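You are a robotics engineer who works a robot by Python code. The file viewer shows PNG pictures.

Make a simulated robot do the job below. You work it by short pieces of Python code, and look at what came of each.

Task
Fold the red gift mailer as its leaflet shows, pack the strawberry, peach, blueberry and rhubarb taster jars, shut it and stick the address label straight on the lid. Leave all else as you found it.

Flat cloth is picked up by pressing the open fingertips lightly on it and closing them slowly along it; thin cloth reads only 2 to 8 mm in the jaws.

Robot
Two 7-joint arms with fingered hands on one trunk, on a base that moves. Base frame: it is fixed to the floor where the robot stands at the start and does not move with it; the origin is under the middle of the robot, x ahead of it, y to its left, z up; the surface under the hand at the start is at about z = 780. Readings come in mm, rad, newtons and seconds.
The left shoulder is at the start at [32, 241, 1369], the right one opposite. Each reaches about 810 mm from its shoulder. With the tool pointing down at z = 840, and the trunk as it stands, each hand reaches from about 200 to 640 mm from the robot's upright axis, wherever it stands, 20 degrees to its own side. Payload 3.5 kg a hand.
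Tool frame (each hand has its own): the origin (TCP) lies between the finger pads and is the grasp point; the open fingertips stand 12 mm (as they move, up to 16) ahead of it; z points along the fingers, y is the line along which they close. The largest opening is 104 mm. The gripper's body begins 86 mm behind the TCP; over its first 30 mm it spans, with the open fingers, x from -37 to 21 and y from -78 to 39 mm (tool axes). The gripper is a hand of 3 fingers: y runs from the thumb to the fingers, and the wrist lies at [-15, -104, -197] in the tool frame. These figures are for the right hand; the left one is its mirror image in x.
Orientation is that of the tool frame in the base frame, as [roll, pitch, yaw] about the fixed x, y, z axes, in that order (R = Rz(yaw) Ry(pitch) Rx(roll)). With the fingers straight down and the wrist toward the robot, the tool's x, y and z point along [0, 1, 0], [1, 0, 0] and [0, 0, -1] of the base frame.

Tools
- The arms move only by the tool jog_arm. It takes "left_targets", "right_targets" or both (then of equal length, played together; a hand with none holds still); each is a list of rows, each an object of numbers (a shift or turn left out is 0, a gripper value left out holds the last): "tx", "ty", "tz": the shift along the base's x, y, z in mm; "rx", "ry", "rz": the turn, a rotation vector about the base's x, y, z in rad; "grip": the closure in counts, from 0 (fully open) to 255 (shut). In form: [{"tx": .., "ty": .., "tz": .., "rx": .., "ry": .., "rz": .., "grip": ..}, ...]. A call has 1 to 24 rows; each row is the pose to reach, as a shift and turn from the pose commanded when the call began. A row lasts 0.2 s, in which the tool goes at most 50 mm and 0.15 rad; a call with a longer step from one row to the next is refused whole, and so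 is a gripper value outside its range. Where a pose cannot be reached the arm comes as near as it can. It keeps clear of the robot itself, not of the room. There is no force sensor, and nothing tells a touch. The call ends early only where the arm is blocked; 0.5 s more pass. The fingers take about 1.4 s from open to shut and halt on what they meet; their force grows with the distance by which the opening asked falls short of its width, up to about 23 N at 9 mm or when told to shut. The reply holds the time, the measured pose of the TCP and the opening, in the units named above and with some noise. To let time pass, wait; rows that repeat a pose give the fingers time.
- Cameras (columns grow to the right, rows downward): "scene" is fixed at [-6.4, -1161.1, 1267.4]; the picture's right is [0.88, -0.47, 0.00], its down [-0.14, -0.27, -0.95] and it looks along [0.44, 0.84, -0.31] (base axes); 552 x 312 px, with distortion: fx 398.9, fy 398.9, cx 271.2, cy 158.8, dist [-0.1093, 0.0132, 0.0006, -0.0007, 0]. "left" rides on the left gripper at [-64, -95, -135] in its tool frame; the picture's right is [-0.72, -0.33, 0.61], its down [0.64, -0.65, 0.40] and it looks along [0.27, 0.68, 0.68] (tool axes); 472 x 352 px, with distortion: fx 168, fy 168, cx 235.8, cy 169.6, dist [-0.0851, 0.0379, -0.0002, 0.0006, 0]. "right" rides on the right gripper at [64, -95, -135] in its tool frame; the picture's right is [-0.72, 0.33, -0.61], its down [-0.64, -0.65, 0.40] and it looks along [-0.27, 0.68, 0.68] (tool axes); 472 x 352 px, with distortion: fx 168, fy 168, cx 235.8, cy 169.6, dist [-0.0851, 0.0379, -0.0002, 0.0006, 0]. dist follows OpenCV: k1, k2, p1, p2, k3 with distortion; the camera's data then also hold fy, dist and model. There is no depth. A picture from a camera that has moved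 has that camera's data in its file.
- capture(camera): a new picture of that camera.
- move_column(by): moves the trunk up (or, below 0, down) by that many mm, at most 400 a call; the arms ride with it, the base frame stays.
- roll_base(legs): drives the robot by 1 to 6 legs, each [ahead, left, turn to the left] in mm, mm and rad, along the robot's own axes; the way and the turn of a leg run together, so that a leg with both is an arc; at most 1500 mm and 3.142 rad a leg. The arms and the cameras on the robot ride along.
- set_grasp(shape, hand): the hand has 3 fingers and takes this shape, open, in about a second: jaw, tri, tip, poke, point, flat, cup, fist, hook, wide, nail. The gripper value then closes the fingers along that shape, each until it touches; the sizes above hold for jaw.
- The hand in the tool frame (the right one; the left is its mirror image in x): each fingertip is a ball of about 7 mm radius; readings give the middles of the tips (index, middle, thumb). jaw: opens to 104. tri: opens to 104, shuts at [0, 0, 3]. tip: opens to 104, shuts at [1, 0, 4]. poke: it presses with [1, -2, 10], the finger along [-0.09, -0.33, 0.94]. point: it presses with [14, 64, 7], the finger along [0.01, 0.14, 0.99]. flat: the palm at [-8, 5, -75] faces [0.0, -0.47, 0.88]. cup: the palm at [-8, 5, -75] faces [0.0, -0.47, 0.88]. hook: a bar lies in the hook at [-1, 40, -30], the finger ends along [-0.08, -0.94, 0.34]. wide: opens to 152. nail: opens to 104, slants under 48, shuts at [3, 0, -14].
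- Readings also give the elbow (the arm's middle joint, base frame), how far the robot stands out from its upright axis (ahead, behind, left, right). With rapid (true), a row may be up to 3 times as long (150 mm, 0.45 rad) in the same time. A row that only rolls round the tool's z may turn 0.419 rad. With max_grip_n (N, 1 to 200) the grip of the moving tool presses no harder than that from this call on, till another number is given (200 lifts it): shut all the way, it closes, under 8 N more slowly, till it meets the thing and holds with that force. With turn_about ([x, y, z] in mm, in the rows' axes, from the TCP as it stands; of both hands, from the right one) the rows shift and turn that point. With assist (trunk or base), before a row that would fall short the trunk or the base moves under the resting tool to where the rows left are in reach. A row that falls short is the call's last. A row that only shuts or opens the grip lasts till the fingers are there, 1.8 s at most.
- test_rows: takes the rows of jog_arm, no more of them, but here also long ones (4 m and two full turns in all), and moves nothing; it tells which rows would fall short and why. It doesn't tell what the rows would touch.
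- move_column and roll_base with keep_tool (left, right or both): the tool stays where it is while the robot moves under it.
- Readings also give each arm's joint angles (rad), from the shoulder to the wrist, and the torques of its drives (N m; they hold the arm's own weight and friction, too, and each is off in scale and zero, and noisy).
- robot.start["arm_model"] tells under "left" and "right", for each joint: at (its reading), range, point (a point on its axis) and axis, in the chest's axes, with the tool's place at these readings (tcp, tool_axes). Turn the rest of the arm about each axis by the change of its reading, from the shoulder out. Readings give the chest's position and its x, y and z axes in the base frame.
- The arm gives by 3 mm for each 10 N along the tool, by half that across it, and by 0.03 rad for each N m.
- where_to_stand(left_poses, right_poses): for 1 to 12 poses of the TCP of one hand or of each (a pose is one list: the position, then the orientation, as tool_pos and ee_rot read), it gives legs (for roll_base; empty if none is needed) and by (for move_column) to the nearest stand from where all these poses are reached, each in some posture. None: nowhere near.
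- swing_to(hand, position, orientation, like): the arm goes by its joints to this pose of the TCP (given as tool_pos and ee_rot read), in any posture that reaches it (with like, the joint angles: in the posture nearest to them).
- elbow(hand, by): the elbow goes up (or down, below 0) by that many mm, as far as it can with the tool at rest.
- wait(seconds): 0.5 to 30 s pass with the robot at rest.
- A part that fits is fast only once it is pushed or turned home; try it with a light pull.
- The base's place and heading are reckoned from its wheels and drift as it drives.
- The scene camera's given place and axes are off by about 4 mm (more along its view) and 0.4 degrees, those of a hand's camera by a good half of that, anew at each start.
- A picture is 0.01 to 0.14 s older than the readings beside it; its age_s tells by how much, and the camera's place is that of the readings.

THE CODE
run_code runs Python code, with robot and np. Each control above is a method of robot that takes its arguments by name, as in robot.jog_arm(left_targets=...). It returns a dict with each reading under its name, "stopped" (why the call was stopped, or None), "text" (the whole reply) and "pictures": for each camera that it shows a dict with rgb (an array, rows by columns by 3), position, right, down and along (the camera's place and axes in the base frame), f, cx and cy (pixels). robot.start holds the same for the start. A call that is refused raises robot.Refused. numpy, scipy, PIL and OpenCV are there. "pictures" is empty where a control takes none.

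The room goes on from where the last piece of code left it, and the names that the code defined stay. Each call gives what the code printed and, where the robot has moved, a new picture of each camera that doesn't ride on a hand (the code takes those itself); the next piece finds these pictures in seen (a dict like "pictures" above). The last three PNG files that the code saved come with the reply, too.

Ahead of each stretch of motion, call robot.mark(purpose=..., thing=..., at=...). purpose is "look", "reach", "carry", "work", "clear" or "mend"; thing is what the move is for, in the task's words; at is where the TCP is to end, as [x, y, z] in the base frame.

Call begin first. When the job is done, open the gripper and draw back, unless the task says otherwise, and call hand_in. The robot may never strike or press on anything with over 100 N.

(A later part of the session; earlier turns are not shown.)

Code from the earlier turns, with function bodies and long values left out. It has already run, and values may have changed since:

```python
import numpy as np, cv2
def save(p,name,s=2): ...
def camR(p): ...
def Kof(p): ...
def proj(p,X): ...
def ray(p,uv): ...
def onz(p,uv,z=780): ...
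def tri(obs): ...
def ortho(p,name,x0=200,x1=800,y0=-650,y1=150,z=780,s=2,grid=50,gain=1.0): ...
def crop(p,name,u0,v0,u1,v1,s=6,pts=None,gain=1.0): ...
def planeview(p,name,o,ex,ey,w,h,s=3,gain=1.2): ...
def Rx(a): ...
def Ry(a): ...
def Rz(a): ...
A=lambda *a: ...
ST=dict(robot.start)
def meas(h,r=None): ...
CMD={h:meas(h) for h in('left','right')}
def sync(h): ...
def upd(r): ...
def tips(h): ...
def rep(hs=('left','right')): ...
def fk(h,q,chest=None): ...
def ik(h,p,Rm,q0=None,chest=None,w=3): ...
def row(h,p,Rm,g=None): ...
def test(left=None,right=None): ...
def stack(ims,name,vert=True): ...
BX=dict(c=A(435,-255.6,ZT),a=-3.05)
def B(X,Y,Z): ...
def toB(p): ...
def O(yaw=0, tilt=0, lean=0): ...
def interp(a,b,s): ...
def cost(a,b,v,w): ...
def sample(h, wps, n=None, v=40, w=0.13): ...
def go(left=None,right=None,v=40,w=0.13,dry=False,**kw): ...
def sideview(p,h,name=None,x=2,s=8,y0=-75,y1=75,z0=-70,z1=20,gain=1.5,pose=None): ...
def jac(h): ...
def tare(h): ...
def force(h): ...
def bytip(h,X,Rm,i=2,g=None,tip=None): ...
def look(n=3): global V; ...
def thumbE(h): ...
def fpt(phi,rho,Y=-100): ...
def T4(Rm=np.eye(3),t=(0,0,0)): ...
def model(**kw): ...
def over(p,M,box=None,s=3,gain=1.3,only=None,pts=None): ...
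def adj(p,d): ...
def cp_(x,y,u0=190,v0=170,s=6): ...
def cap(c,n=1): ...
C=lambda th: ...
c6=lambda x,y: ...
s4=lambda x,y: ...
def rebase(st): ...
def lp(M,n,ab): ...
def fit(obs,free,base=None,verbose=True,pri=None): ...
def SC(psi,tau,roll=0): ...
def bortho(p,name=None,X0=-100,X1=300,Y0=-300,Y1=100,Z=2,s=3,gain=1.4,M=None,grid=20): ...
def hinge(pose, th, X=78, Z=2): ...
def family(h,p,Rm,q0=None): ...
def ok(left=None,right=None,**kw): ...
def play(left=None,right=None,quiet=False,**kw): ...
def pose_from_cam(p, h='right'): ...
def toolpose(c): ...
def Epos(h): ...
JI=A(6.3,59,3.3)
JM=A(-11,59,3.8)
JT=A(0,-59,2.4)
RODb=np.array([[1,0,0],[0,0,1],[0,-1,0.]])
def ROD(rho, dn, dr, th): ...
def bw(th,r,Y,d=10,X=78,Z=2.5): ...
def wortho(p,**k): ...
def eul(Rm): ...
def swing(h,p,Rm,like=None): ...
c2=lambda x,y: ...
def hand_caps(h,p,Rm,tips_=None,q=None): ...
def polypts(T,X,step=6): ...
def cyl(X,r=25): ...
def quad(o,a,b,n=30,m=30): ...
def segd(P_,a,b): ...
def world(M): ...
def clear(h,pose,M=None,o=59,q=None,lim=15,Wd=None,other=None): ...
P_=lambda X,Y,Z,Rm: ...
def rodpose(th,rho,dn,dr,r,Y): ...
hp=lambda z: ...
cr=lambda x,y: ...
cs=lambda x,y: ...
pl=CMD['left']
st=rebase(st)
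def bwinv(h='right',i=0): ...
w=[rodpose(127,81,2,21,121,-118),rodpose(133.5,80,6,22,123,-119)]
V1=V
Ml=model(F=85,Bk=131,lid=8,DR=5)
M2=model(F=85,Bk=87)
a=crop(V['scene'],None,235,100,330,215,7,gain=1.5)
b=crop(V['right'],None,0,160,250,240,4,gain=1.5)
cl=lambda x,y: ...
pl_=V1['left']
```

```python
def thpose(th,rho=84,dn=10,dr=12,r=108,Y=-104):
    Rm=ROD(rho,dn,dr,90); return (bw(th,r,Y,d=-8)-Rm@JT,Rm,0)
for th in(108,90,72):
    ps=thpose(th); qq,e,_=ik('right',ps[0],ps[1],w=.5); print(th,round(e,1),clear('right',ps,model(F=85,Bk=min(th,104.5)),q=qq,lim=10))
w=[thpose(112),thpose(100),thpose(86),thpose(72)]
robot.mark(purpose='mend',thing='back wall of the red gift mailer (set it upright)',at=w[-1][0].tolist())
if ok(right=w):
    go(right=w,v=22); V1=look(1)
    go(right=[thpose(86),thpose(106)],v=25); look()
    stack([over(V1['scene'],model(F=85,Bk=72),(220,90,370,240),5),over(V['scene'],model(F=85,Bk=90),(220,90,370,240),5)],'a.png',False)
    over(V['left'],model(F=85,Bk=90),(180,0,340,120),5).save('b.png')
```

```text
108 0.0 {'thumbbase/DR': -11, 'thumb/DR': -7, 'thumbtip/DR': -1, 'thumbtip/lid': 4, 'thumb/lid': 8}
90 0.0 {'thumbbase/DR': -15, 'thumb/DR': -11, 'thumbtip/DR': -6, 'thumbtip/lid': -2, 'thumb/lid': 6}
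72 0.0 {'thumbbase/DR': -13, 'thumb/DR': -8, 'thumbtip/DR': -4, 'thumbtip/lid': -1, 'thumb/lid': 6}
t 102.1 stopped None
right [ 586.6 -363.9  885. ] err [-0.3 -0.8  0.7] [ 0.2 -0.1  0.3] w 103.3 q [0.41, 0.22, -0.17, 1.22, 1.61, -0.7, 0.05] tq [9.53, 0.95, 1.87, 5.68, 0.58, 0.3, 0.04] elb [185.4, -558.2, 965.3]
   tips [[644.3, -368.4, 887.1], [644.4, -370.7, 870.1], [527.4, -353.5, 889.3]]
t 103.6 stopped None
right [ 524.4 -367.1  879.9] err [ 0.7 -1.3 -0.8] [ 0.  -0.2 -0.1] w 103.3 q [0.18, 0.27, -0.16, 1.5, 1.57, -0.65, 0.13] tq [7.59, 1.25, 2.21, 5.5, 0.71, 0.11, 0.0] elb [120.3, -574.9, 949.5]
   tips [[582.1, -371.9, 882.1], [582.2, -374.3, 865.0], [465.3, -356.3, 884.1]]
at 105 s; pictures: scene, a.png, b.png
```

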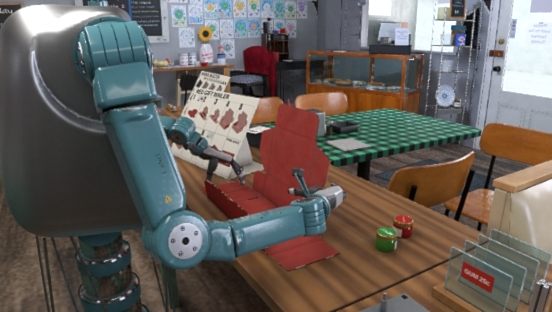

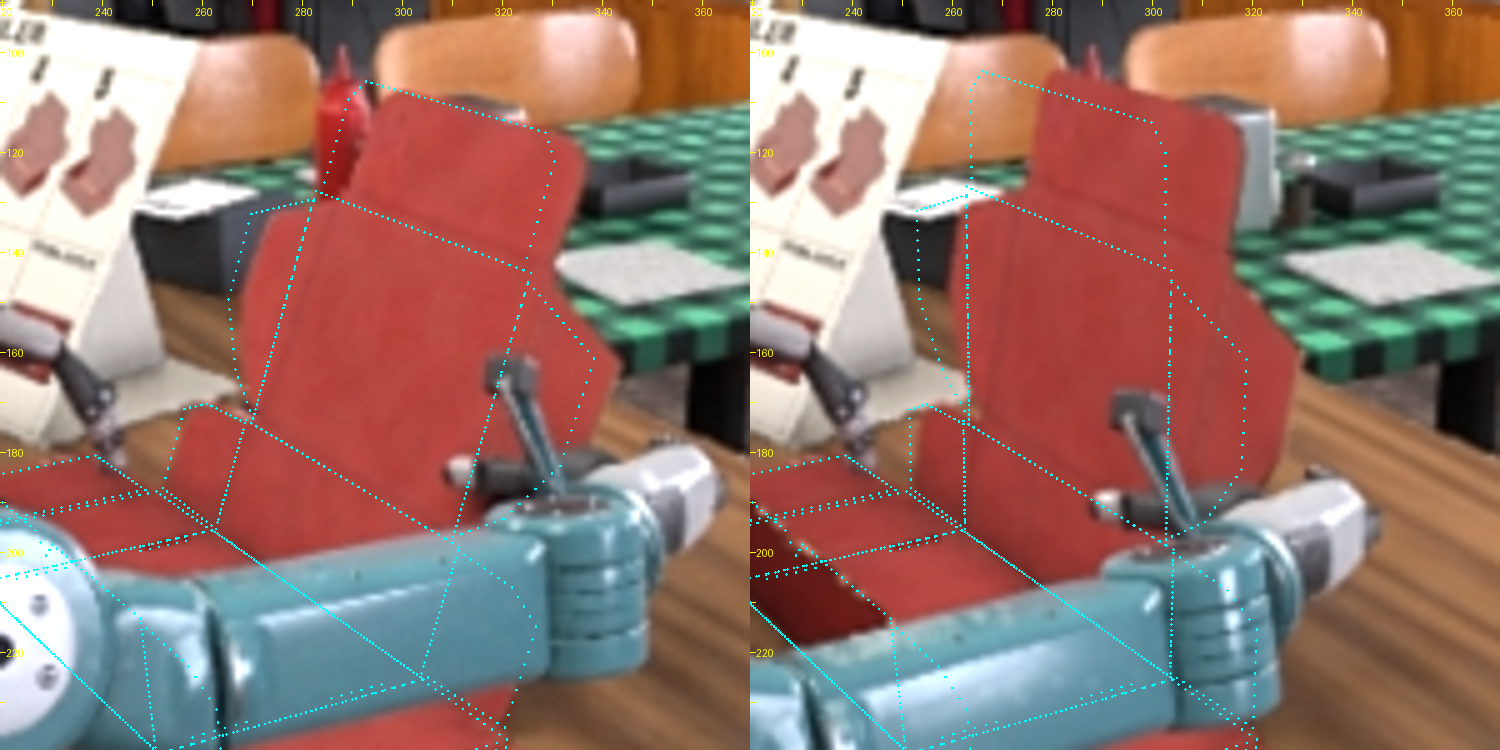

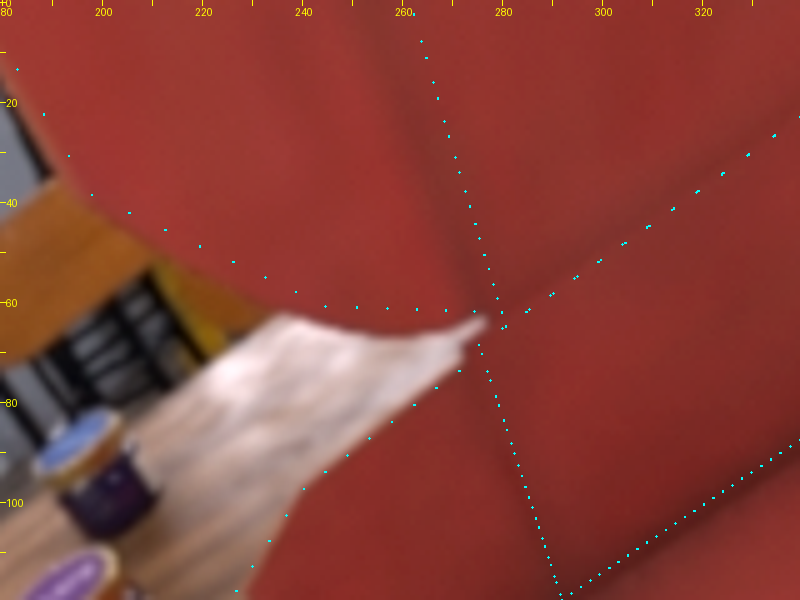

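```python
cs=lambda x,y:cp_(x-750,y,220,90,5); s_=V['scene']
st=fit([(s_,'tuck',(69,92),cs(1052,72)),(s_,'tuck',(67,-94),cs(1240,128)),(s_,'lid',(147,103),cs(1030,188)),(s_,'lid',(147,-103),cs(1229,250)),(s_,'DR',(119,-64),cs(1302,350)),(s_,'DL',(119,64),cs(958,207)),(s_,'BL',(58,73),cs(920,420)),(V['left'],'Bk',(72,113),A(271.5,70)),(V['left'],'BL',(69,48),A(240,96.5))],['Bk','lid','DR','DL','tuck'],dict(F=85,Bk=86,lid=-6))
stack([over(V['right'],model(**st),None,2),over(V['left'],model(**st),None,2)],'a.png',False)
```

```text
{'F': 85, 'Bk': 84.0, 'lid': -6.1, 'DR': -0.3, 'DL': 3.8, 'tuck': 3.3} res [-0.2  0.2  0.1  0.8 -0.8 -0.4  0.4  3.2 -0.1  0.9 -0.   0.3 -0.4 -2.3  0.9 -1.4 -1.7 -0.8]
at 105 s; pictures: a.png
```

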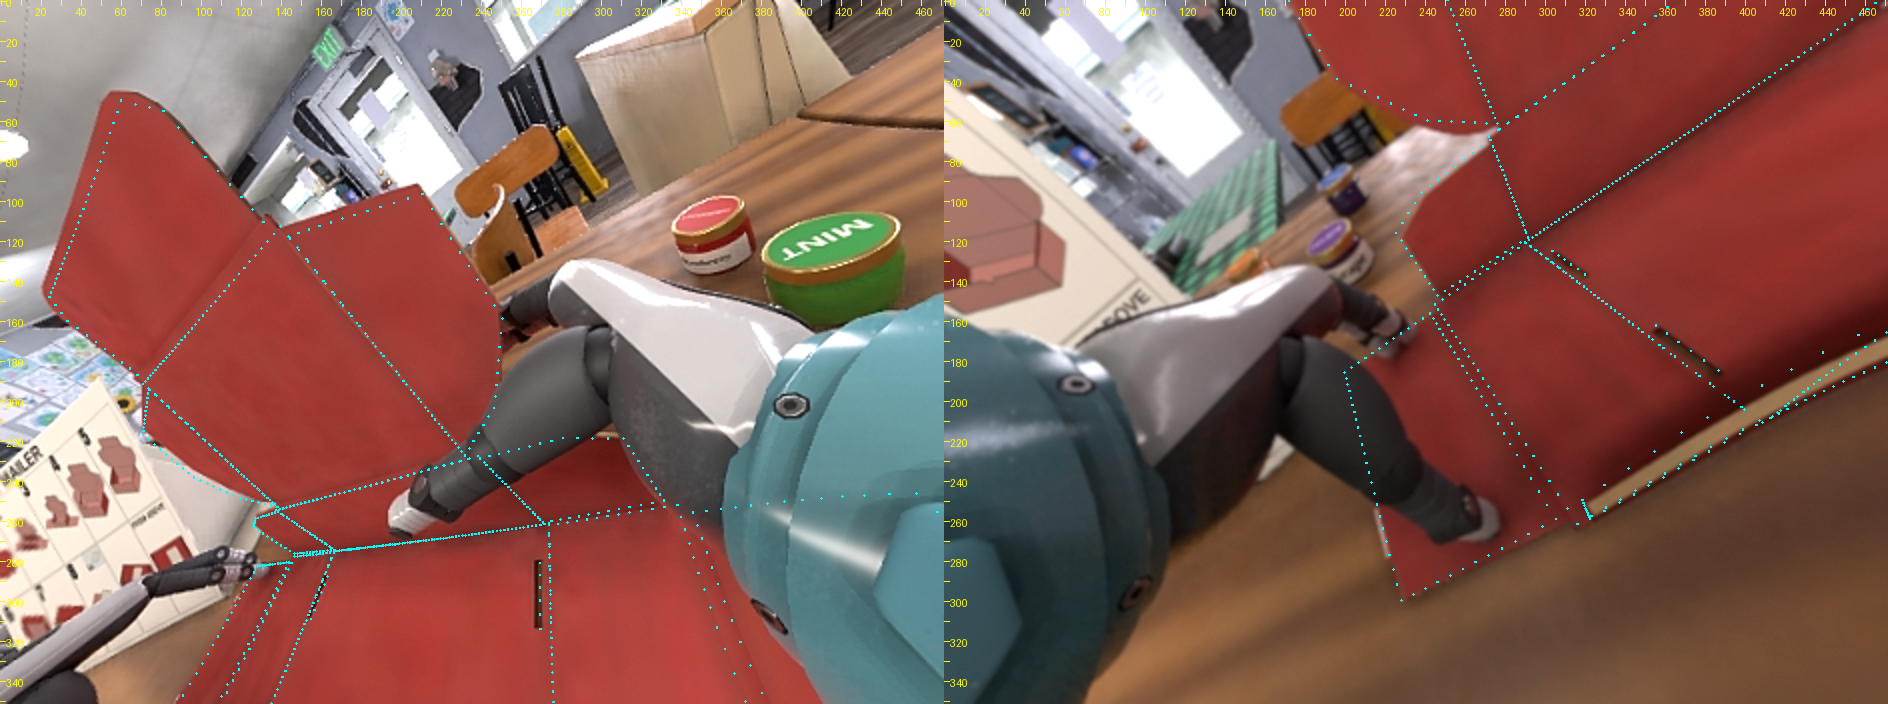

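```python
STT=dict(F=85,Bk=84.5,lid=-6)
def earpose(name,psi,Rm,tipsT,r=55,Z=38,d=10.5,g=0,st=None):
    M=model(**{**(st or STT),name:psi}); T=M[name][0]; sg=1 if name[1]=='L' else -1
    u=T[:3,1]*sg; n=-T[:3,2]; up=T[:3,0]*(1 if name[0]=='B' else -1); o=T[:3,3]
    offs=np.array([Rm@t for t in tipsT])
    p=o+u*(r-(offs@u).mean())+n*(d-(offs@n).min())+up*(Z-(offs@up).mean())
    return (p,Rm,g)
def RH(rho,dip,yaw): return Rz(BX['a']+yaw)@Rx(-dip)@Ry(-rho)@RODb
pl_ear=[(-8,RH(62,22,4),58),(20,RH(60,24,4),56),(45,RH(58,25,4),55),(70,RH(56,26,0),55),(90,RH(55,27,-4),55),(110,RH(52,28,-8),55),(126,RH(52,28,-10),55)]
qq=None
for psi,Rm,r_ in pl_ear:
    ps=earpose('BR',psi,Rm,[JI,JM],r=r_,Z=36); qq,e,_=ik('right',ps[0],ps[1],q0=qq,w=.5); print(psi,round(e,1),clear('right',ps,model(**STT,BR=max(psi,0)),q=qq,lim=12))
# way in
cur=CMD['right']; p0=earpose('BR',-8,pl_ear[0][1],[JI,JM],r=58,Z=36)
mid=(cur[0]+Rz(BX['a'])@A(-20,-72,-8),RH(72,16,2),0); mid2=(p0[0]+Rz(BX['a'])@A(8,-14,22),p0[1],0)
for x in sample('right',[mid,mid2,p0],v=20): print(toB(x[0]+x[1]@JI).round(),clear('right',x,model(**STT),lim=8))
```

```text
-8 0.0 {'idx/BR': 9, 'midtip/BR': 10, 'idxprox/BR': 11}
20 0.0 {'midtip/BR': 2, 'idxtip/BR': 6, 'idx/BR': 6}
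45 0.0 {'midtip/BR': 2, 'idxtip/BR': 3, 'idx/BR': 8}
70 0.0 {'idxtip/BR': 2, 'midtip/BR': 4, 'idx/BR': 11}
90 0.0 {'idxtip/BR': 2, 'midtip/BR': 7}
110 0.0 {'idxtip/BR': 2, 'midtip/BR': 9}
126 0.0 {'idxtip/BR': 2, 'midtip/BR': 11}
[ 152. -140.   97.] {}
[ 147. -156.   91.] {}
[ 141. -172.   85.] {}
[ 136. -188.   80.] {}
[ 123. -182.   69.] {}
[ 113. -175.   57.] {}
[ 107. -166.   42.] {}
at 105 s; pictures: none, as the robot has not moved
```

```python
mid=(cur[0]+Rz(BX['a'])@A(-25,-48,-18),RH(72,16,2),0)
w=[mid,p0]+[earpose('BR',a,Rm,[JI,JM],r=r_,Z=36) for a,Rm,r_ in pl_ear[1:]]
print([clear('right',x,model(**STT),lim=5) for x in sample('right',w[:2],v=20)])
robot.mark(purpose='work',thing='right back ear of the red gift mailer (fold in)',at=w[-1][0].tolist())
if ok(right=w,v=20):
    go(right=w,v=20); V1=look(1)
    robot.mark(purpose='clear',thing='right back ear of the red gift mailer',at=w[3][0].tolist())
    go(right=[w[-2],w[-3],earpose('BR',66,RH(56,26,-4),[JI,JM],r=62,Z=45)],v=25); look()
    stack([over(V1['right'],model(**STT,BR=126),(120,100,380,330),3),over(V['right'],model(**STT,BR=85),(120,100,380,330),3)],'a.png',False)
    stack([over(V1['left'],model(**STT,BR=126),(330,0,472,120),5),over(V['left'],model(**STT,BR=85),(330,0,472,120),5)],'b.png',False)
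```

```text
[{}, {}, {}, {}, {}]
t 108.0 stopped None
right [ 411.5 -324.2  857.6] err [ 1.  -0.8  0.3] [-0.1 -0.3 -0.3] w 101.7 q [-0.04, 0.3, -0.35, 2.1, 0.42, -1.08, 1.53] tq [3.98, 0.34, 0.94, 5.66, 0.51, 0.96, -0.07] elb [52.8, -577.2, 946.3]
   tips [[458.9, -342.7, 829.9], [448.9, -347.1, 816.6], [367.4, -298.8, 889.0]]
t 110.4 stopped None
right [ 410.  -384.5  862.3] err [-0.3  1.4 -1.5] [-0.2 -0.  -0.3] w 104.0 q [-0.05, 0.56, -0.27, 2.06, 0.82, -0.91, 1.31] tq [4.08, 3.1, 2.79, 5.16, 0.28, 0.69, -0.02] elb [56.2, -651.0, 979.8]
   tips [[462.6, -395.5, 836.0], [452.5, -400.8, 823.1], [360.4, -365.8, 891.6]]
at 111 s; pictures: scene, a.png, b.png
```

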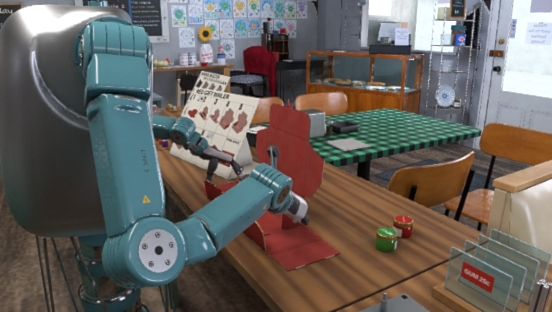

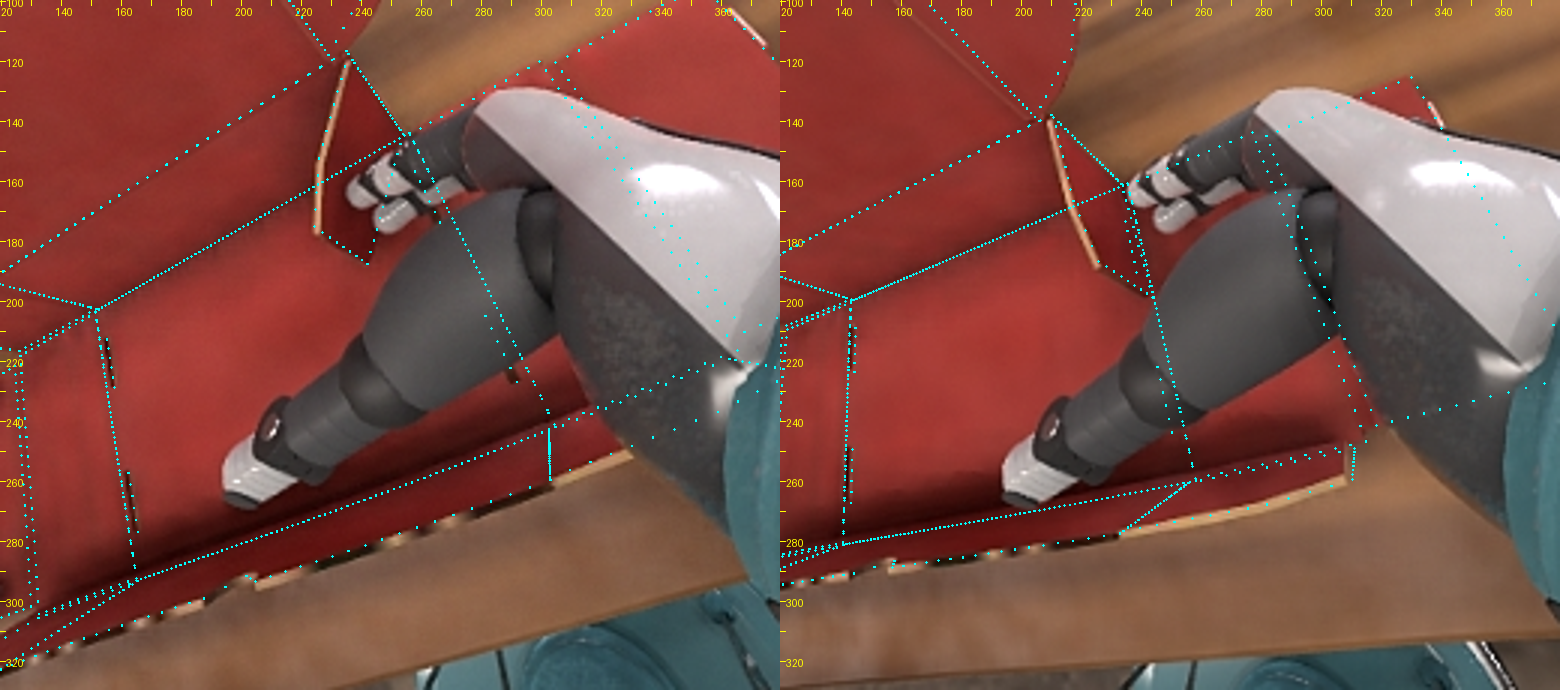

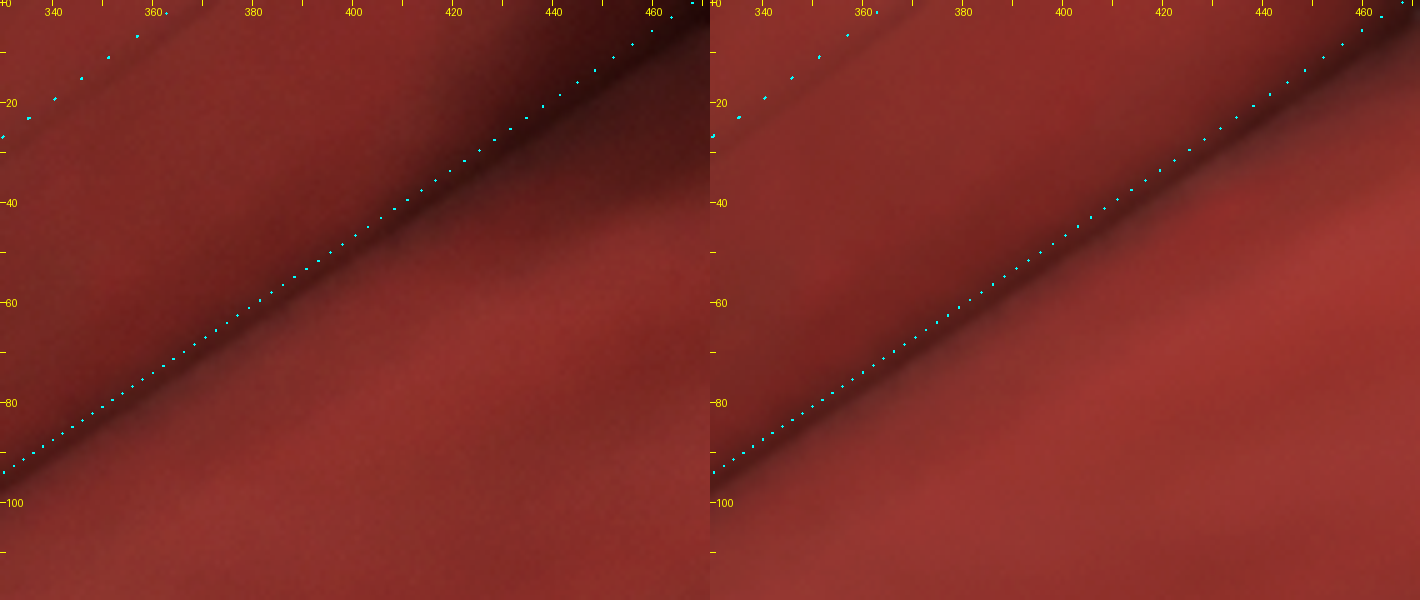

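```python
STT['BR']=86
pl2=[(-9,O(35,30),58),(20,O(42,30),56),(45,O(48,30),55),(70,O(54,30),55),(90,O(58,30),55),(110,O(62,30),55),(127,O(65,30),55)]
w=[earpose('FR',a,Rm,[JT],r=r_,Z=36,d=11) for a,Rm,r_ in pl2]
cur=CMD['right']
m1=bytip('right',B(-100,-150,125),interp(cur,w[0],.5)[1],tip=JT,g=0); m2=bytip('right',B(-112,-172,85),interp(cur,w[0],.9)[1],tip=JT,g=0)
qq=None
for x in sample('right',[m1,m2,w[0]],v=30): print(toB(x[0]+x[1]@JT).round(),toB(x[0]+x[1]@JM).round(),clear('right',x,model(**STT),lim=10))
for x,k in zip(w,pl2): print(k[0],clear('right',x,model(**STT,FR=max(0,k[0])),lim=10))
print(go(right=[m1,m2]+w,dry=True))
```

```text
[ -71. -117.  114.] [  26. -154.   56.] {}
[ -77. -121.  116.] [  26. -156.   69.] {}
[ -83. -126.  118.] [  25. -158.   82.] {}
[ -88. -132.  119.] [  24. -160.   95.] {}
[ -93. -138.  121.] [  22. -161.  108.] {}
[ -97. -144.  123.] [  20. -161.  121.] {}
[-101. -151.  124.] [  17. -160.  132.] {}
[-104. -154.  115.] [  13. -156.  133.] {}
[-107. -158.  107.] [   8. -151.  135.] {}
[-109. -162.  100.] [   3. -147.  136.] {}
[-111. -167.   93.] [  -3. -142.  136.] {}
[-112. -171.   87.] [ -10. -136.  136.] {}
[-108. -171.   64.] [ -11. -128.  118.] {}
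[-101. -169.   35.] [ -10. -119.   93.] {'thumb/FR': 7}
-9 {'thumb/FR': 7}
20 {'thumb/FR': -1, 'thumbtip/FR': 2}
45 {'thumb/FR': -1, 'thumbtip/FR': 2}
70 {'thumb/FR': 0, 'thumbtip/FR': 2}
90 {'thumb/FR': 0, 'thumbtip/FR': 2}
110 {'thumb/FR': 1, 'thumbtip/FR': 2}
127 {'thumb/FR': 1, 'thumbtip/FR': 2}
every row is in reach
right fingertips at the last pose, as now bent (base frame): [[428.0, -245.0, 880.0], [444.0, -251.0, 879.0], [394.0, -343.0, 821.0]]
at 114 s; pictures: scene
```

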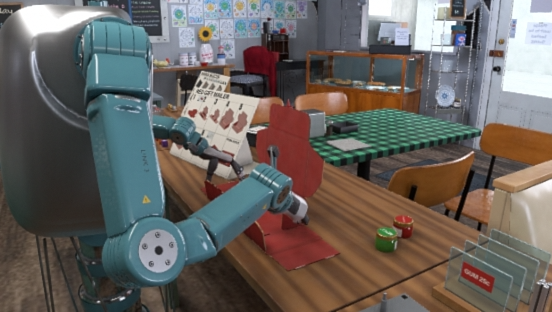

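```python
robot.mark(purpose='reach',thing='right front ear of the red gift mailer',at=w[0][0].tolist())
go(right=[m1,m2,w[0]],v=40,w=0.145,quiet=True)
robot.mark(purpose='work',thing='right front ear of the red gift mailer (fold in)',at=w[-1][0].tolist())
go(right=w[1:],v=20); V1=look(1)
robot.mark(purpose='clear',thing='right front ear of the red gift mailer',at=w[3][0].tolist())
go(right=[w[-2],w[-3],earpose('FR',68,O(54,30),[JT],r=58,Z=48,d=11)],v=25); look()
stack([over(V1['right'],model(**STT,FR=127),(80,120,340,350),3),over(V['right'],model(**STT,FR=86),(80,120,340,350),3)],'a.png',False)
```

```text
t 118.5 stopped None
right [ 413.1 -295.6  851.8] err [-0.   0.6 -1. ] [ 0.2 -0.3  0.2] w 104.0 q [0.97, 0.83, -1.64, 1.86, 0.61, -0.01, 0.3] tq [9.0, 1.41, 4.57, 3.57, 0.24, 1.08, 0.25] elb [240.5, -700.6, 1091.5]
   tips [[427.1, -244.1, 878.9], [443.0, -250.7, 878.2], [394.9, -342.3, 819.6]]
t 120.0 stopped None
right [ 423.6 -355.8  863.4] err [ 1.6  1.2 -1.3] [-0.2  0.2 -0.1] w 103.6 q [0.67, 0.98, -1.28, 1.98, 0.55, -0.12, 0.32] tq [7.67, 3.35, 4.36, 3.52, 0.06, 0.93, 0.04] elb [177.5, -732.3, 1079.1]
   tips [[447.7, -307.9, 890.0], [461.9, -317.5, 889.3], [395.1, -398.6, 831.9]]
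at 121 s; pictures: scene, a.png
```

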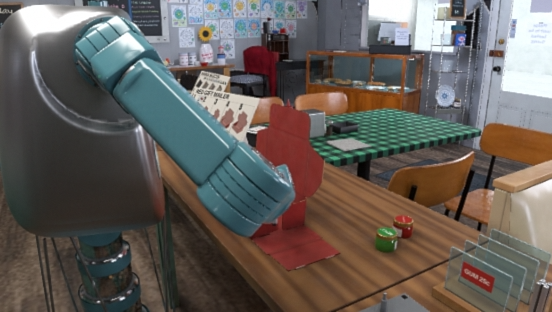

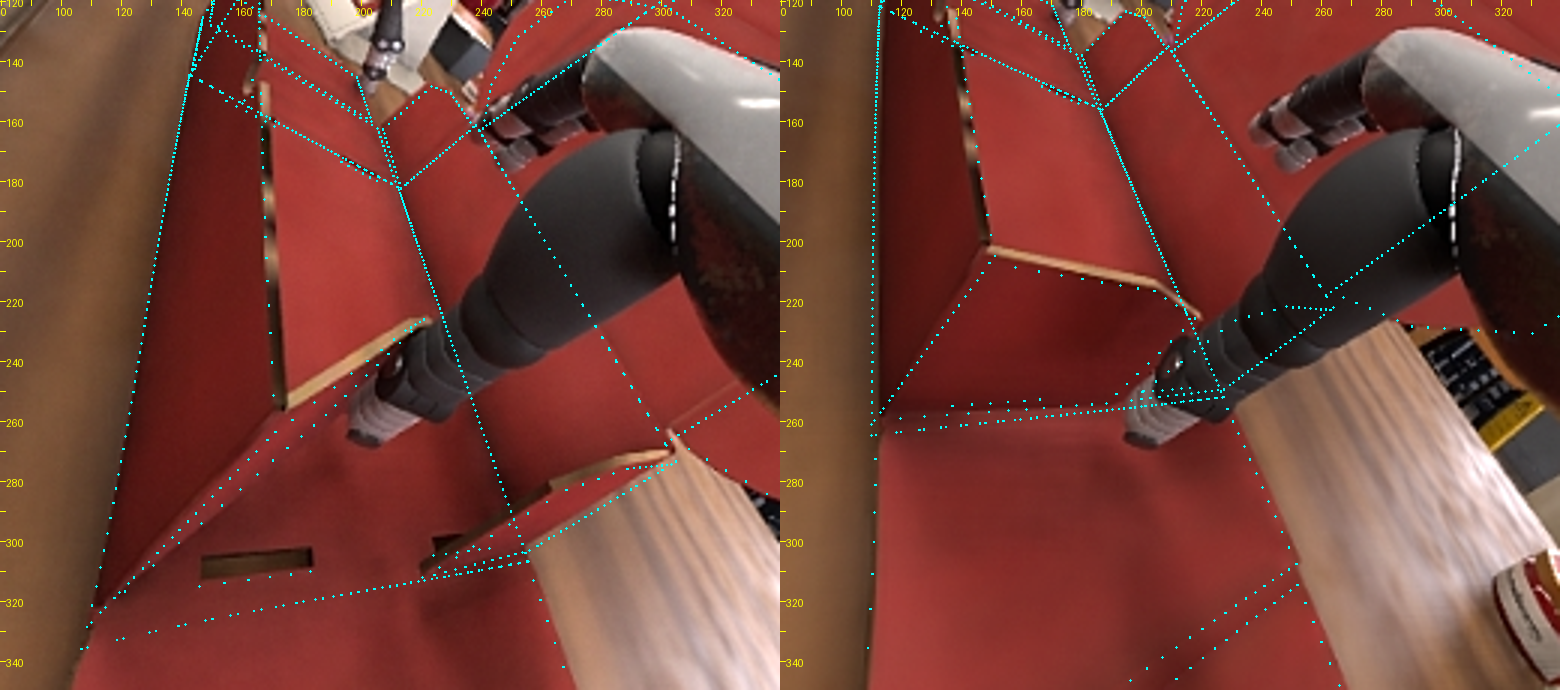

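```python
STT['FR']=86; rebase(dict(y=1.5))
mx=A(-1,1,1); LI,LM,LT=JI*mx,JM*mx,JT*mx
Rp=O(0,1,15); pin=(B(-82.5,-45,46),Rp,150)
wr=[bytip('right',B(-60,-135,105),O(40,20,5),tip=JT,g=60),(B(-82,-55,112),O(5,3,13),150),pin]
for x in sample('right',wr): print(clear('right',x,model(**STT),o=59-53*x[2]/255,lim=6),end=' ')
print(go(right=wr,dry=True))
oth=hand_caps('right',pin[0],pin[1],6)
wf=[earpose('FL',a,O(-y,30),[LT],r=r_,Z=36,d=11) for a,y,r_ in((-9,35,58),(20,42,56),(45,48,55),(70,52,55),(90,55,55),(110,55,55),(127,55,55))]
qq=None
for x,a in zip(wf,(-9,20,45,70,90,110,127)):
    qq,e,_=ik('left',x[0],x[1],q0=qq,w=.5); print(a,round(e,1),np.round(qq,2).tolist(),clear('left',x,model(**STT,FL=max(0,a)),q=qq,lim=10,other=oth))
wb=[earpose('BL',a,O(y,t,l),[LI,LM],r=r_,Z=36) for a,y,t,l,r_ in((-9,-20,-5,-38,58),(20,-25,-3,-38,56),(45,-30,0,-36,55),(70,-36,0,-34,55),(90,-42,0,-32,55),(110,-46,0,-30,55),(127,-50,0,-30,55))]
for x,a in zip(wb,(-9,20,45,70,90,110,127)):
    qq,e,_=ik('left',x[0],x[1],q0=qq,w=.5); print(a,round(e,1),np.round(qq,2).tolist(),clear('left',x,model(**STT,FL=86,BL=max(0,a)),q=qq,lim=12,other=oth))
```

```text
{'c': array([ 420.9, -250.9,  780. ]), 'a': 2.4000000000000004}
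{} {} {} {} {} {} {} {} {} every row is in reach
right fingertips at the last pose, as now bent (base frame): [[399.0, -290.0, 826.0], [400.0, -306.0, 820.0], [280.0, -301.0, 823.0]]
-9 0.0 [-0.27, 0.82, -0.54, 2.23, -0.3, -0.36, 0.78] {'thumb/FL': 7}
20 0.0 [-0.03, 0.94, -0.7, 2.16, -0.14, -0.28, 0.77] {'thumb/FL': -1, 'thumbtip/FL': 2}
45 0.0 [0.22, 0.98, -0.91, 2.08, -0.01, -0.21, 0.73] {'thumb/FL': -1, 'thumbtip/FL': 2}
70 0.0 [0.43, 0.97, -1.08, 2.02, 0.09, -0.19, 0.69] {'thumb/FL': 0, 'thumbtip/FL': 2}
90 0.0 [0.56, 0.93, -1.2, 1.98, 0.14, -0.18, 0.67] {'thumb/FL': 0, 'thumbtip/FL': 2}
110 0.0 [0.56, 0.87, -1.2, 1.98, 0.13, -0.23, 0.66] {'thumb/FL': 0, 'thumbtip/FL': 2}
127 0.0 [0.54, 0.83, -1.19, 1.99, 0.1, -0.28, 0.66] {'thumb/FL': 0, 'thumbtip/FL': 2}
-9 0.0 [0.49, 0.87, -0.76, 1.59, 1.54, -0.72, 0.1] {'idx/BL': 7, 'idxtip/BL': 9, 'idxprox/BL': 10}
20 0.0 [0.43, 0.91, -0.73, 1.62, 1.64, -0.74, -0.07] {'idxtip/BL': 2, 'idx/BL': 4, 'midtip/BL': 11, 'idxprox/BL': 12}
45 0.0 [0.38, 0.94, -0.71, 1.68, 1.67, -0.72, -0.19] {'idxtip/BL': 2, 'idx/BL': 8}
70 0.0 [0.4, 0.94, -0.74, 1.72, 1.63, -0.77, -0.22] {'idxtip/BL': 3, 'idx/BL': 10}
90 0.0 [0.45, 0.9, -0.78, 1.72, 1.6, -0.83, -0.25] {'idxtip/BL': 2, 'idx/BL': 10, 'mid/BL': 11}
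110 0.0 [0.5, 0.85, -0.82, 1.72, 1.53, -0.87, -0.24] {'idxtip/BL': 2, 'mid/BL': 2, 'midtip/BL': 3, 'midprox/BL': 7, 'idx/BL': 8}
127 0.0 [0.56, 0.78, -0.85, 1.65, 1.55, -0.94, -0.29] {'mid/BL': -6, 'midtip/BL': -5, 'midprox/BL': -5, 'idxtip/BL': 2, 'idx/BL': 6}
at 123 s; pictures: scene
```

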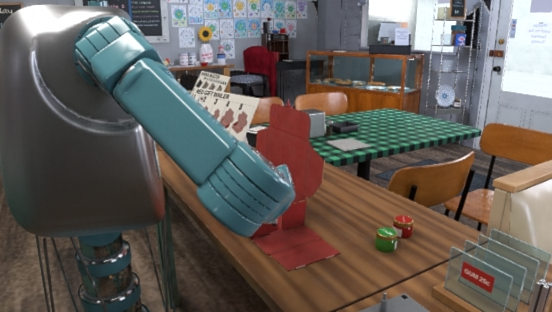

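```python
robot.mark(purpose='reach',thing='front wall of the red gift mailer (hold it)',at=pin[0].tolist())
go(right=wr,v=35,quiet=True)
play(right=[(pin[0],pin[1],255)]); tare('right'); print(ST['right_fingertips'])
play(right=[(pin[0]+A(0,0,-3),pin[1],255),(pin[0]+A(0,0,-6),pin[1],255)]); print(force('right'),ST['right_fingertips'])
wl=[(CMD['left'][0]+A(0,0,35),CMD['left'][1],0),bytip('left',B(-95,232,55),O(-22,18,-5),tip=LT,g=0),bytip('left',B(-106,195,42),O(-33,28),tip=LT,g=0),wf[0]]
for x in sample('left',wl,v=20): print(clear('left',x,model(**STT),lim=6),end=' ')
look()
over(V['right'],model(**STT),None,2).save('a.png')
```

```text
t 128.6 stopped None
right [ 341.1 -298.3  826. ] err [0.7 1.  0. ] [-0.1 -0.   0.2] w 0.1 q [0.19, 0.46, -0.98, 2.21, -0.14, -1.32, 1.14] tq [4.09, 0.36, 2.2, 5.62, -0.32, 0.37, 0.04] elb [108.4, -613.2, 960.5]
   tips [[344.0, -293.1, 822.7], [345.8, -307.7, 820.0], [331.8, -300.2, 824.0]]
[[4.0, 3.1, 4.5], [-10.8, 4.2, 3.4], [-1.9, -9.4, 1.4]]
t 129.6 stopped None
right [ 341.7 -299.4  825. ] err [ 1.3 -0.1  5. ] [ 0.2 -0.5  0.1] w 0.1 q [0.18, 0.46, -0.98, 2.21, -0.14, -1.31, 1.15] tq [1.86, 1.74, 0.96, 2.3, 0.36, -0.43, -0.04] elb [108.7, -611.0, 959.4]
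   tips [[344.1, -293.7, 822.7], [346.5, -308.7, 819.0], [333.3, -300.0, 822.5]]
[-0.8 -1.2  9.4] [[4.8, 2.6, 3.7], [-10.8, 4.2, 3.4], [-0.8, -8.5, 2.1]]
{'thumbtip/IL': 2, 'midtip/IL': 3, 'thumbtip/table': 5} {} {} {} {} {} {} {} {} {}
at 131 s; pictures: scene, a.png
```

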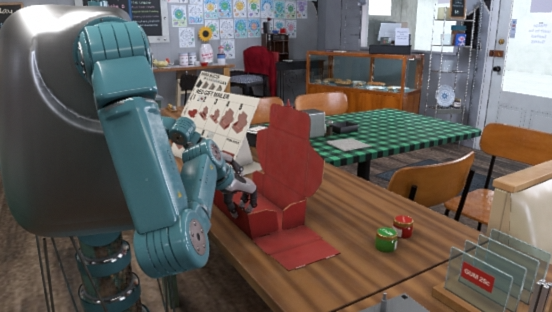

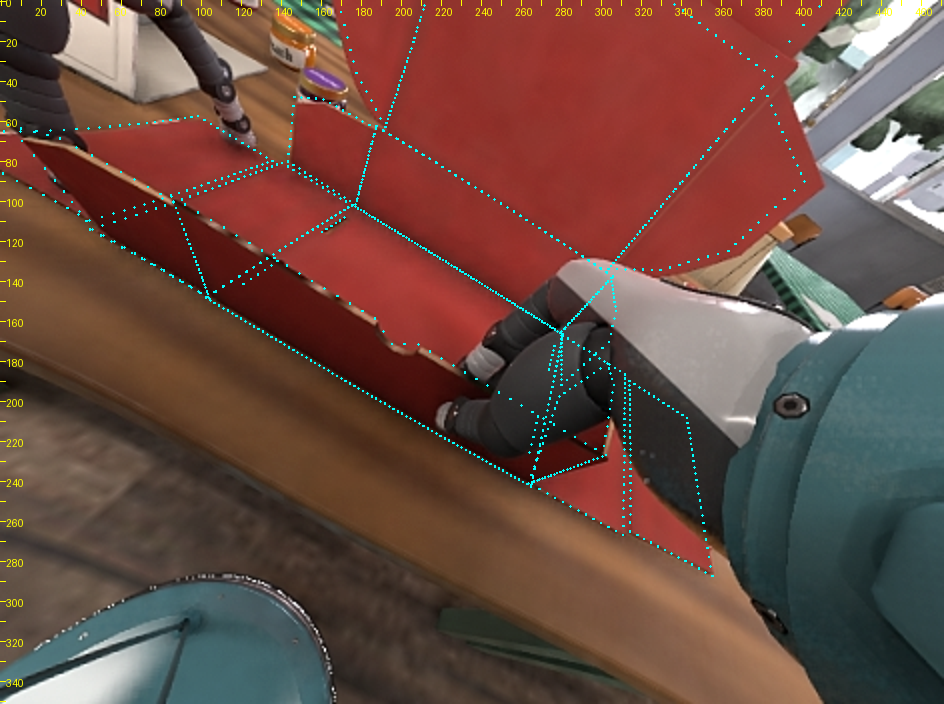

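```python
robot.mark(purpose='reach',thing='left front ear of the red gift mailer',at=wf[0][0].tolist())
if ok(left=wl+wf[1:]):
    go(left=wl,v=30,quiet=True)
    robot.mark(purpose='work',thing='left front ear of the red gift mailer (fold in)',at=wf[-1][0].tolist())
    go(left=wf[1:],v=20); V1=look(1)
    robot.mark(purpose='clear',thing='left front ear of the red gift mailer',at=wf[3][0].tolist())
    go(left=[wf[-2],wf[-3],earpose('FL',68,O(-50,28),[LT],r=58,Z=48,d=11)],v=25); look()
    stack([over(V1['right'],model(**STT,FL=127),(0,20,260,200),3),over(V['right'],model(**STT,FL=86),(0,20,260,200),3)],'a.png',False)
    stack([over(V1['left'],model(**STT,FL=127),(130,120,400,350),3),over(V['left'],model(**STT,FL=86),(130,120,400,350),3)],'b.png',False)
```

```text
t 136.7 stopped None
left [ 416.9 -202.9  851.3] err [ 0.1  0.3 -1.5] [ 0.1 -0.2  0.2] w 101.4 q [0.54, 0.83, -1.2, 1.99, 0.08, -0.29, 0.68] tq [6.36, 2.46, 3.76, 3.98, 0.07, 0.7, 0.09] elb [169.1, 185.6, 1038.2]
   tips [[443.9, -247.4, 878.1], [458.1, -238.2, 877.7], [386.8, -162.1, 820.8]]
t 137.8 stopped None
left [ 418.4 -146.   863. ] err [ 1.9 -0.9  0. ] [-0.1 -0.2 -0.2] w 101.6 q [0.51, 0.99, -1.14, 2.07, 0.04, -0.28, 0.8] tq [6.51, 3.97, 4.3, 3.07, -0.02, 0.63, -0.06] elb [149.7, 217.5, 1069.3]
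   tips [[449.5, -188.7, 888.2], [462.9, -178.5, 887.7], [384.4, -107.1, 834.0]]
at 138 s; pictures: scene, a.png, b.png
```

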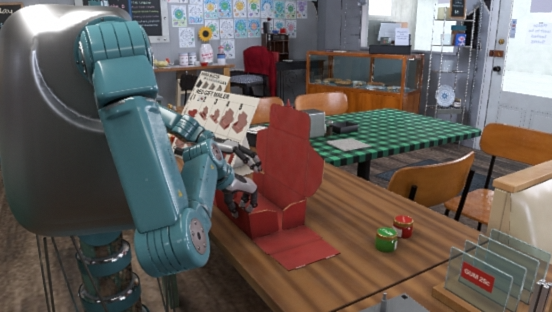

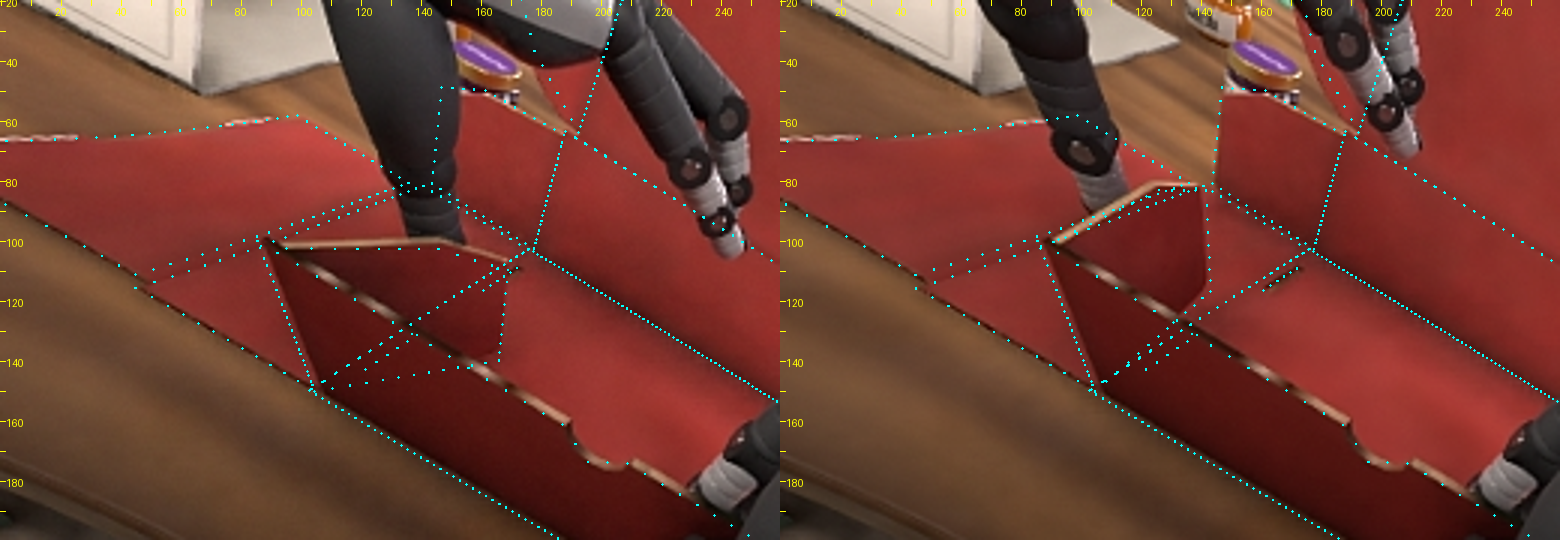

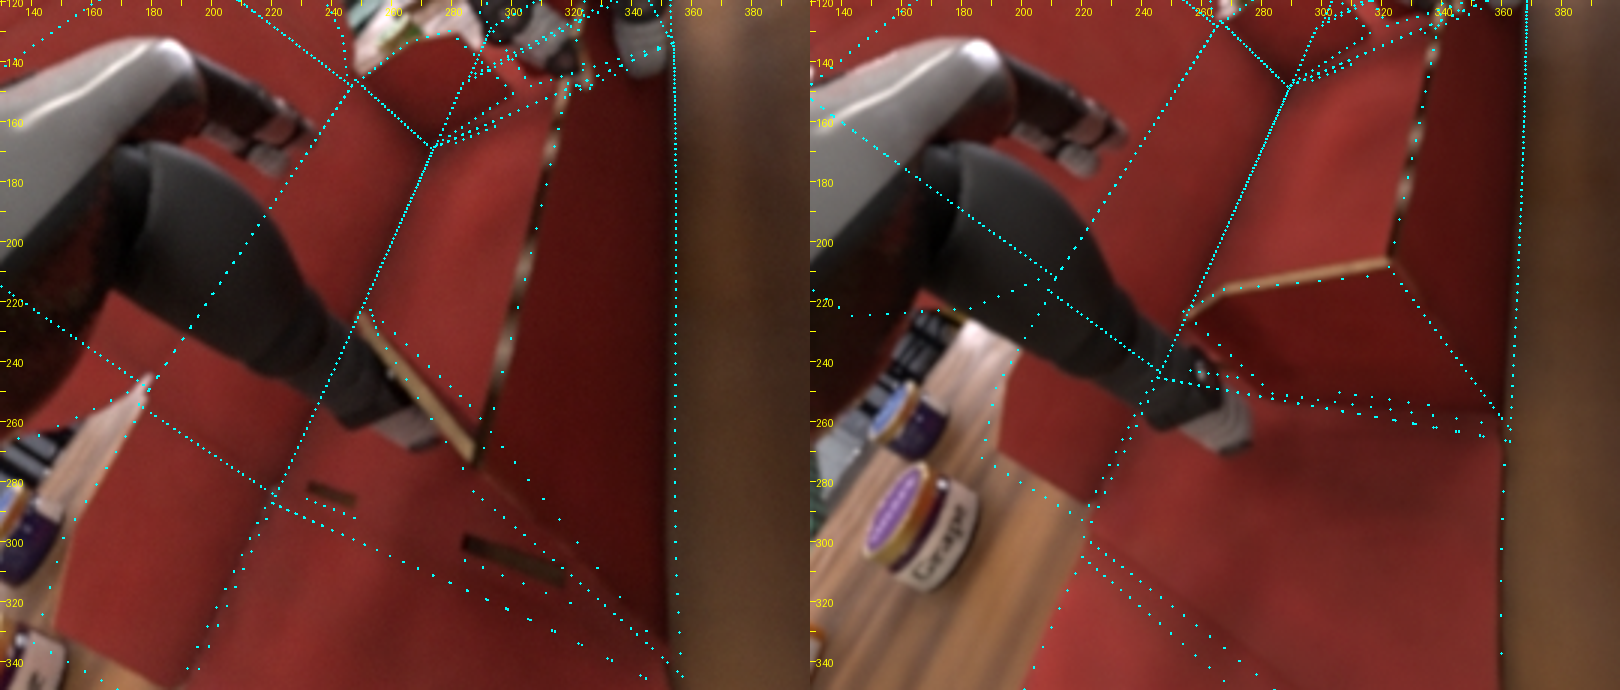

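```python
STT['FL']=85
kb=((-9,-20,-5,-38,57),(20,-24,-3,-38,55),(45,-27,0,-38,54),(70,-30,0,-38,54),(90,-32,0,-38,54),(110,-33,0,-38,54),(126,-33,0,-38,54))
wb=[earpose('BL',a,O(y,t,l),[LI,LM],r=r_,Z=36) for a,y,t,l,r_ in kb]
wa=[bytip('left',B(48,135,108),O(-38,14,-16),tip=LI,g=0),bytip('left',B(72,192,85),O(-26,2,-32),tip=LI,g=0),bytip('left',B(102,186,62),O(-20,-5,-38),tip=LI,g=0),wb[0]]
for x in sample('left',wa,v=18): print(clear('left',x,model(**STT),lim=8),end=' ')
print()
for x,k in zip(wb,kb): print(k[0],clear('left',x,model(**STT,BL=max(0,k[0])),lim=9,other=oth))
print(go(left=wa+wb[1:],dry=True))
```

```text
{} {} {} {} {} {} {} {'idxtip/BL': 8} {} {} {'idx/BL': 7} 
-9 {'idx/BL': 7, 'idxtip/BL': 9}
20 {'idxtip/BL': 2, 'idx/BL': 4}
45 {'idxtip/BL': 2, 'idx/BL': 8}
70 {'idxtip/BL': 2}
90 {'idxtip/BL': 2}
110 {'idxtip/BL': 2, 'mid/BL': 7, 'midtip/BL': 8}
126 {'mid/BL': 1, 'idxtip/BL': 2, 'midtip/BL': 2, 'midprox/BL': 7, 'idx/BL': 9}
every row is in reach
left fingertips at the last pose, as now bent (base frame): [[446.0, -163.0, 827.0], [453.0, -153.0, 816.0], [348.0, -99.0, 824.0]]
at 138 s; pictures: scene
```

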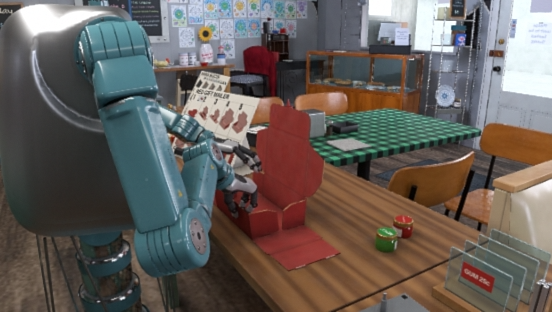

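```python
robot.mark(purpose='reach',thing='left back ear of the red gift mailer',at=wb[0][0].tolist())
go(left=wa,v=28,quiet=True)
robot.mark(purpose='work',thing='left back ear of the red gift mailer (fold in)',at=wb[-1][0].tolist())
go(left=wb[1:],v=20); V1=look(1)
robot.mark(purpose='clear',thing='left back ear of the red gift mailer',at=wb[3][0].tolist())
go(left=[wb[-2],wb[-3],earpose('BL',66,O(-36,3,-34),[LI,LM],r=64,Z=48)],v=25); look()
stack([over(V1['right'],model(**STT,BL=126),(40,20,300,200),3),over(V['right'],model(**STT,BL=86),(40,20,300,200),3)],'a.png',False)
over(V['left'],model(**STT,BL=86),(130,60,400,300),3).save('b.png')
```

```text
t 142.3 stopped None
left [ 399.2 -129.8  826.1] err [ 2.1 -1.9  0.1] [0.2 0.  0.3] w 103.1 q [1.46, 0.87, -2.26, 1.78, 0.52, 0.11, 1.49] tq [9.26, 1.01, 5.08, 0.88, -0.01, 0.8, -0.11] elb [269.6, 203.6, 1176.6]
   tips [[443.0, -164.6, 826.4], [453.6, -154.0, 816.1], [348.1, -99.9, 824.8]]
t 143.8 stopped None
left [399.8 -63.3 834.5] err [ 3.1 -1.4 -0.4] [-0.   0.3  0.1] w 103.8 q [1.61, 0.98, -2.43, 1.76, 0.43, 0.28, 1.47] tq [9.52, -0.05, 4.08, 0.06, 0.12, 0.67, 0.01] elb [250.8, 220.2, 1204.4]
   tips [[445.2, -100.7, 838.2], [453.5, -90.2, 828.0], [350.6, -30.6, 830.3]]
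at 144 s; pictures: scene, a.png, b.png
```

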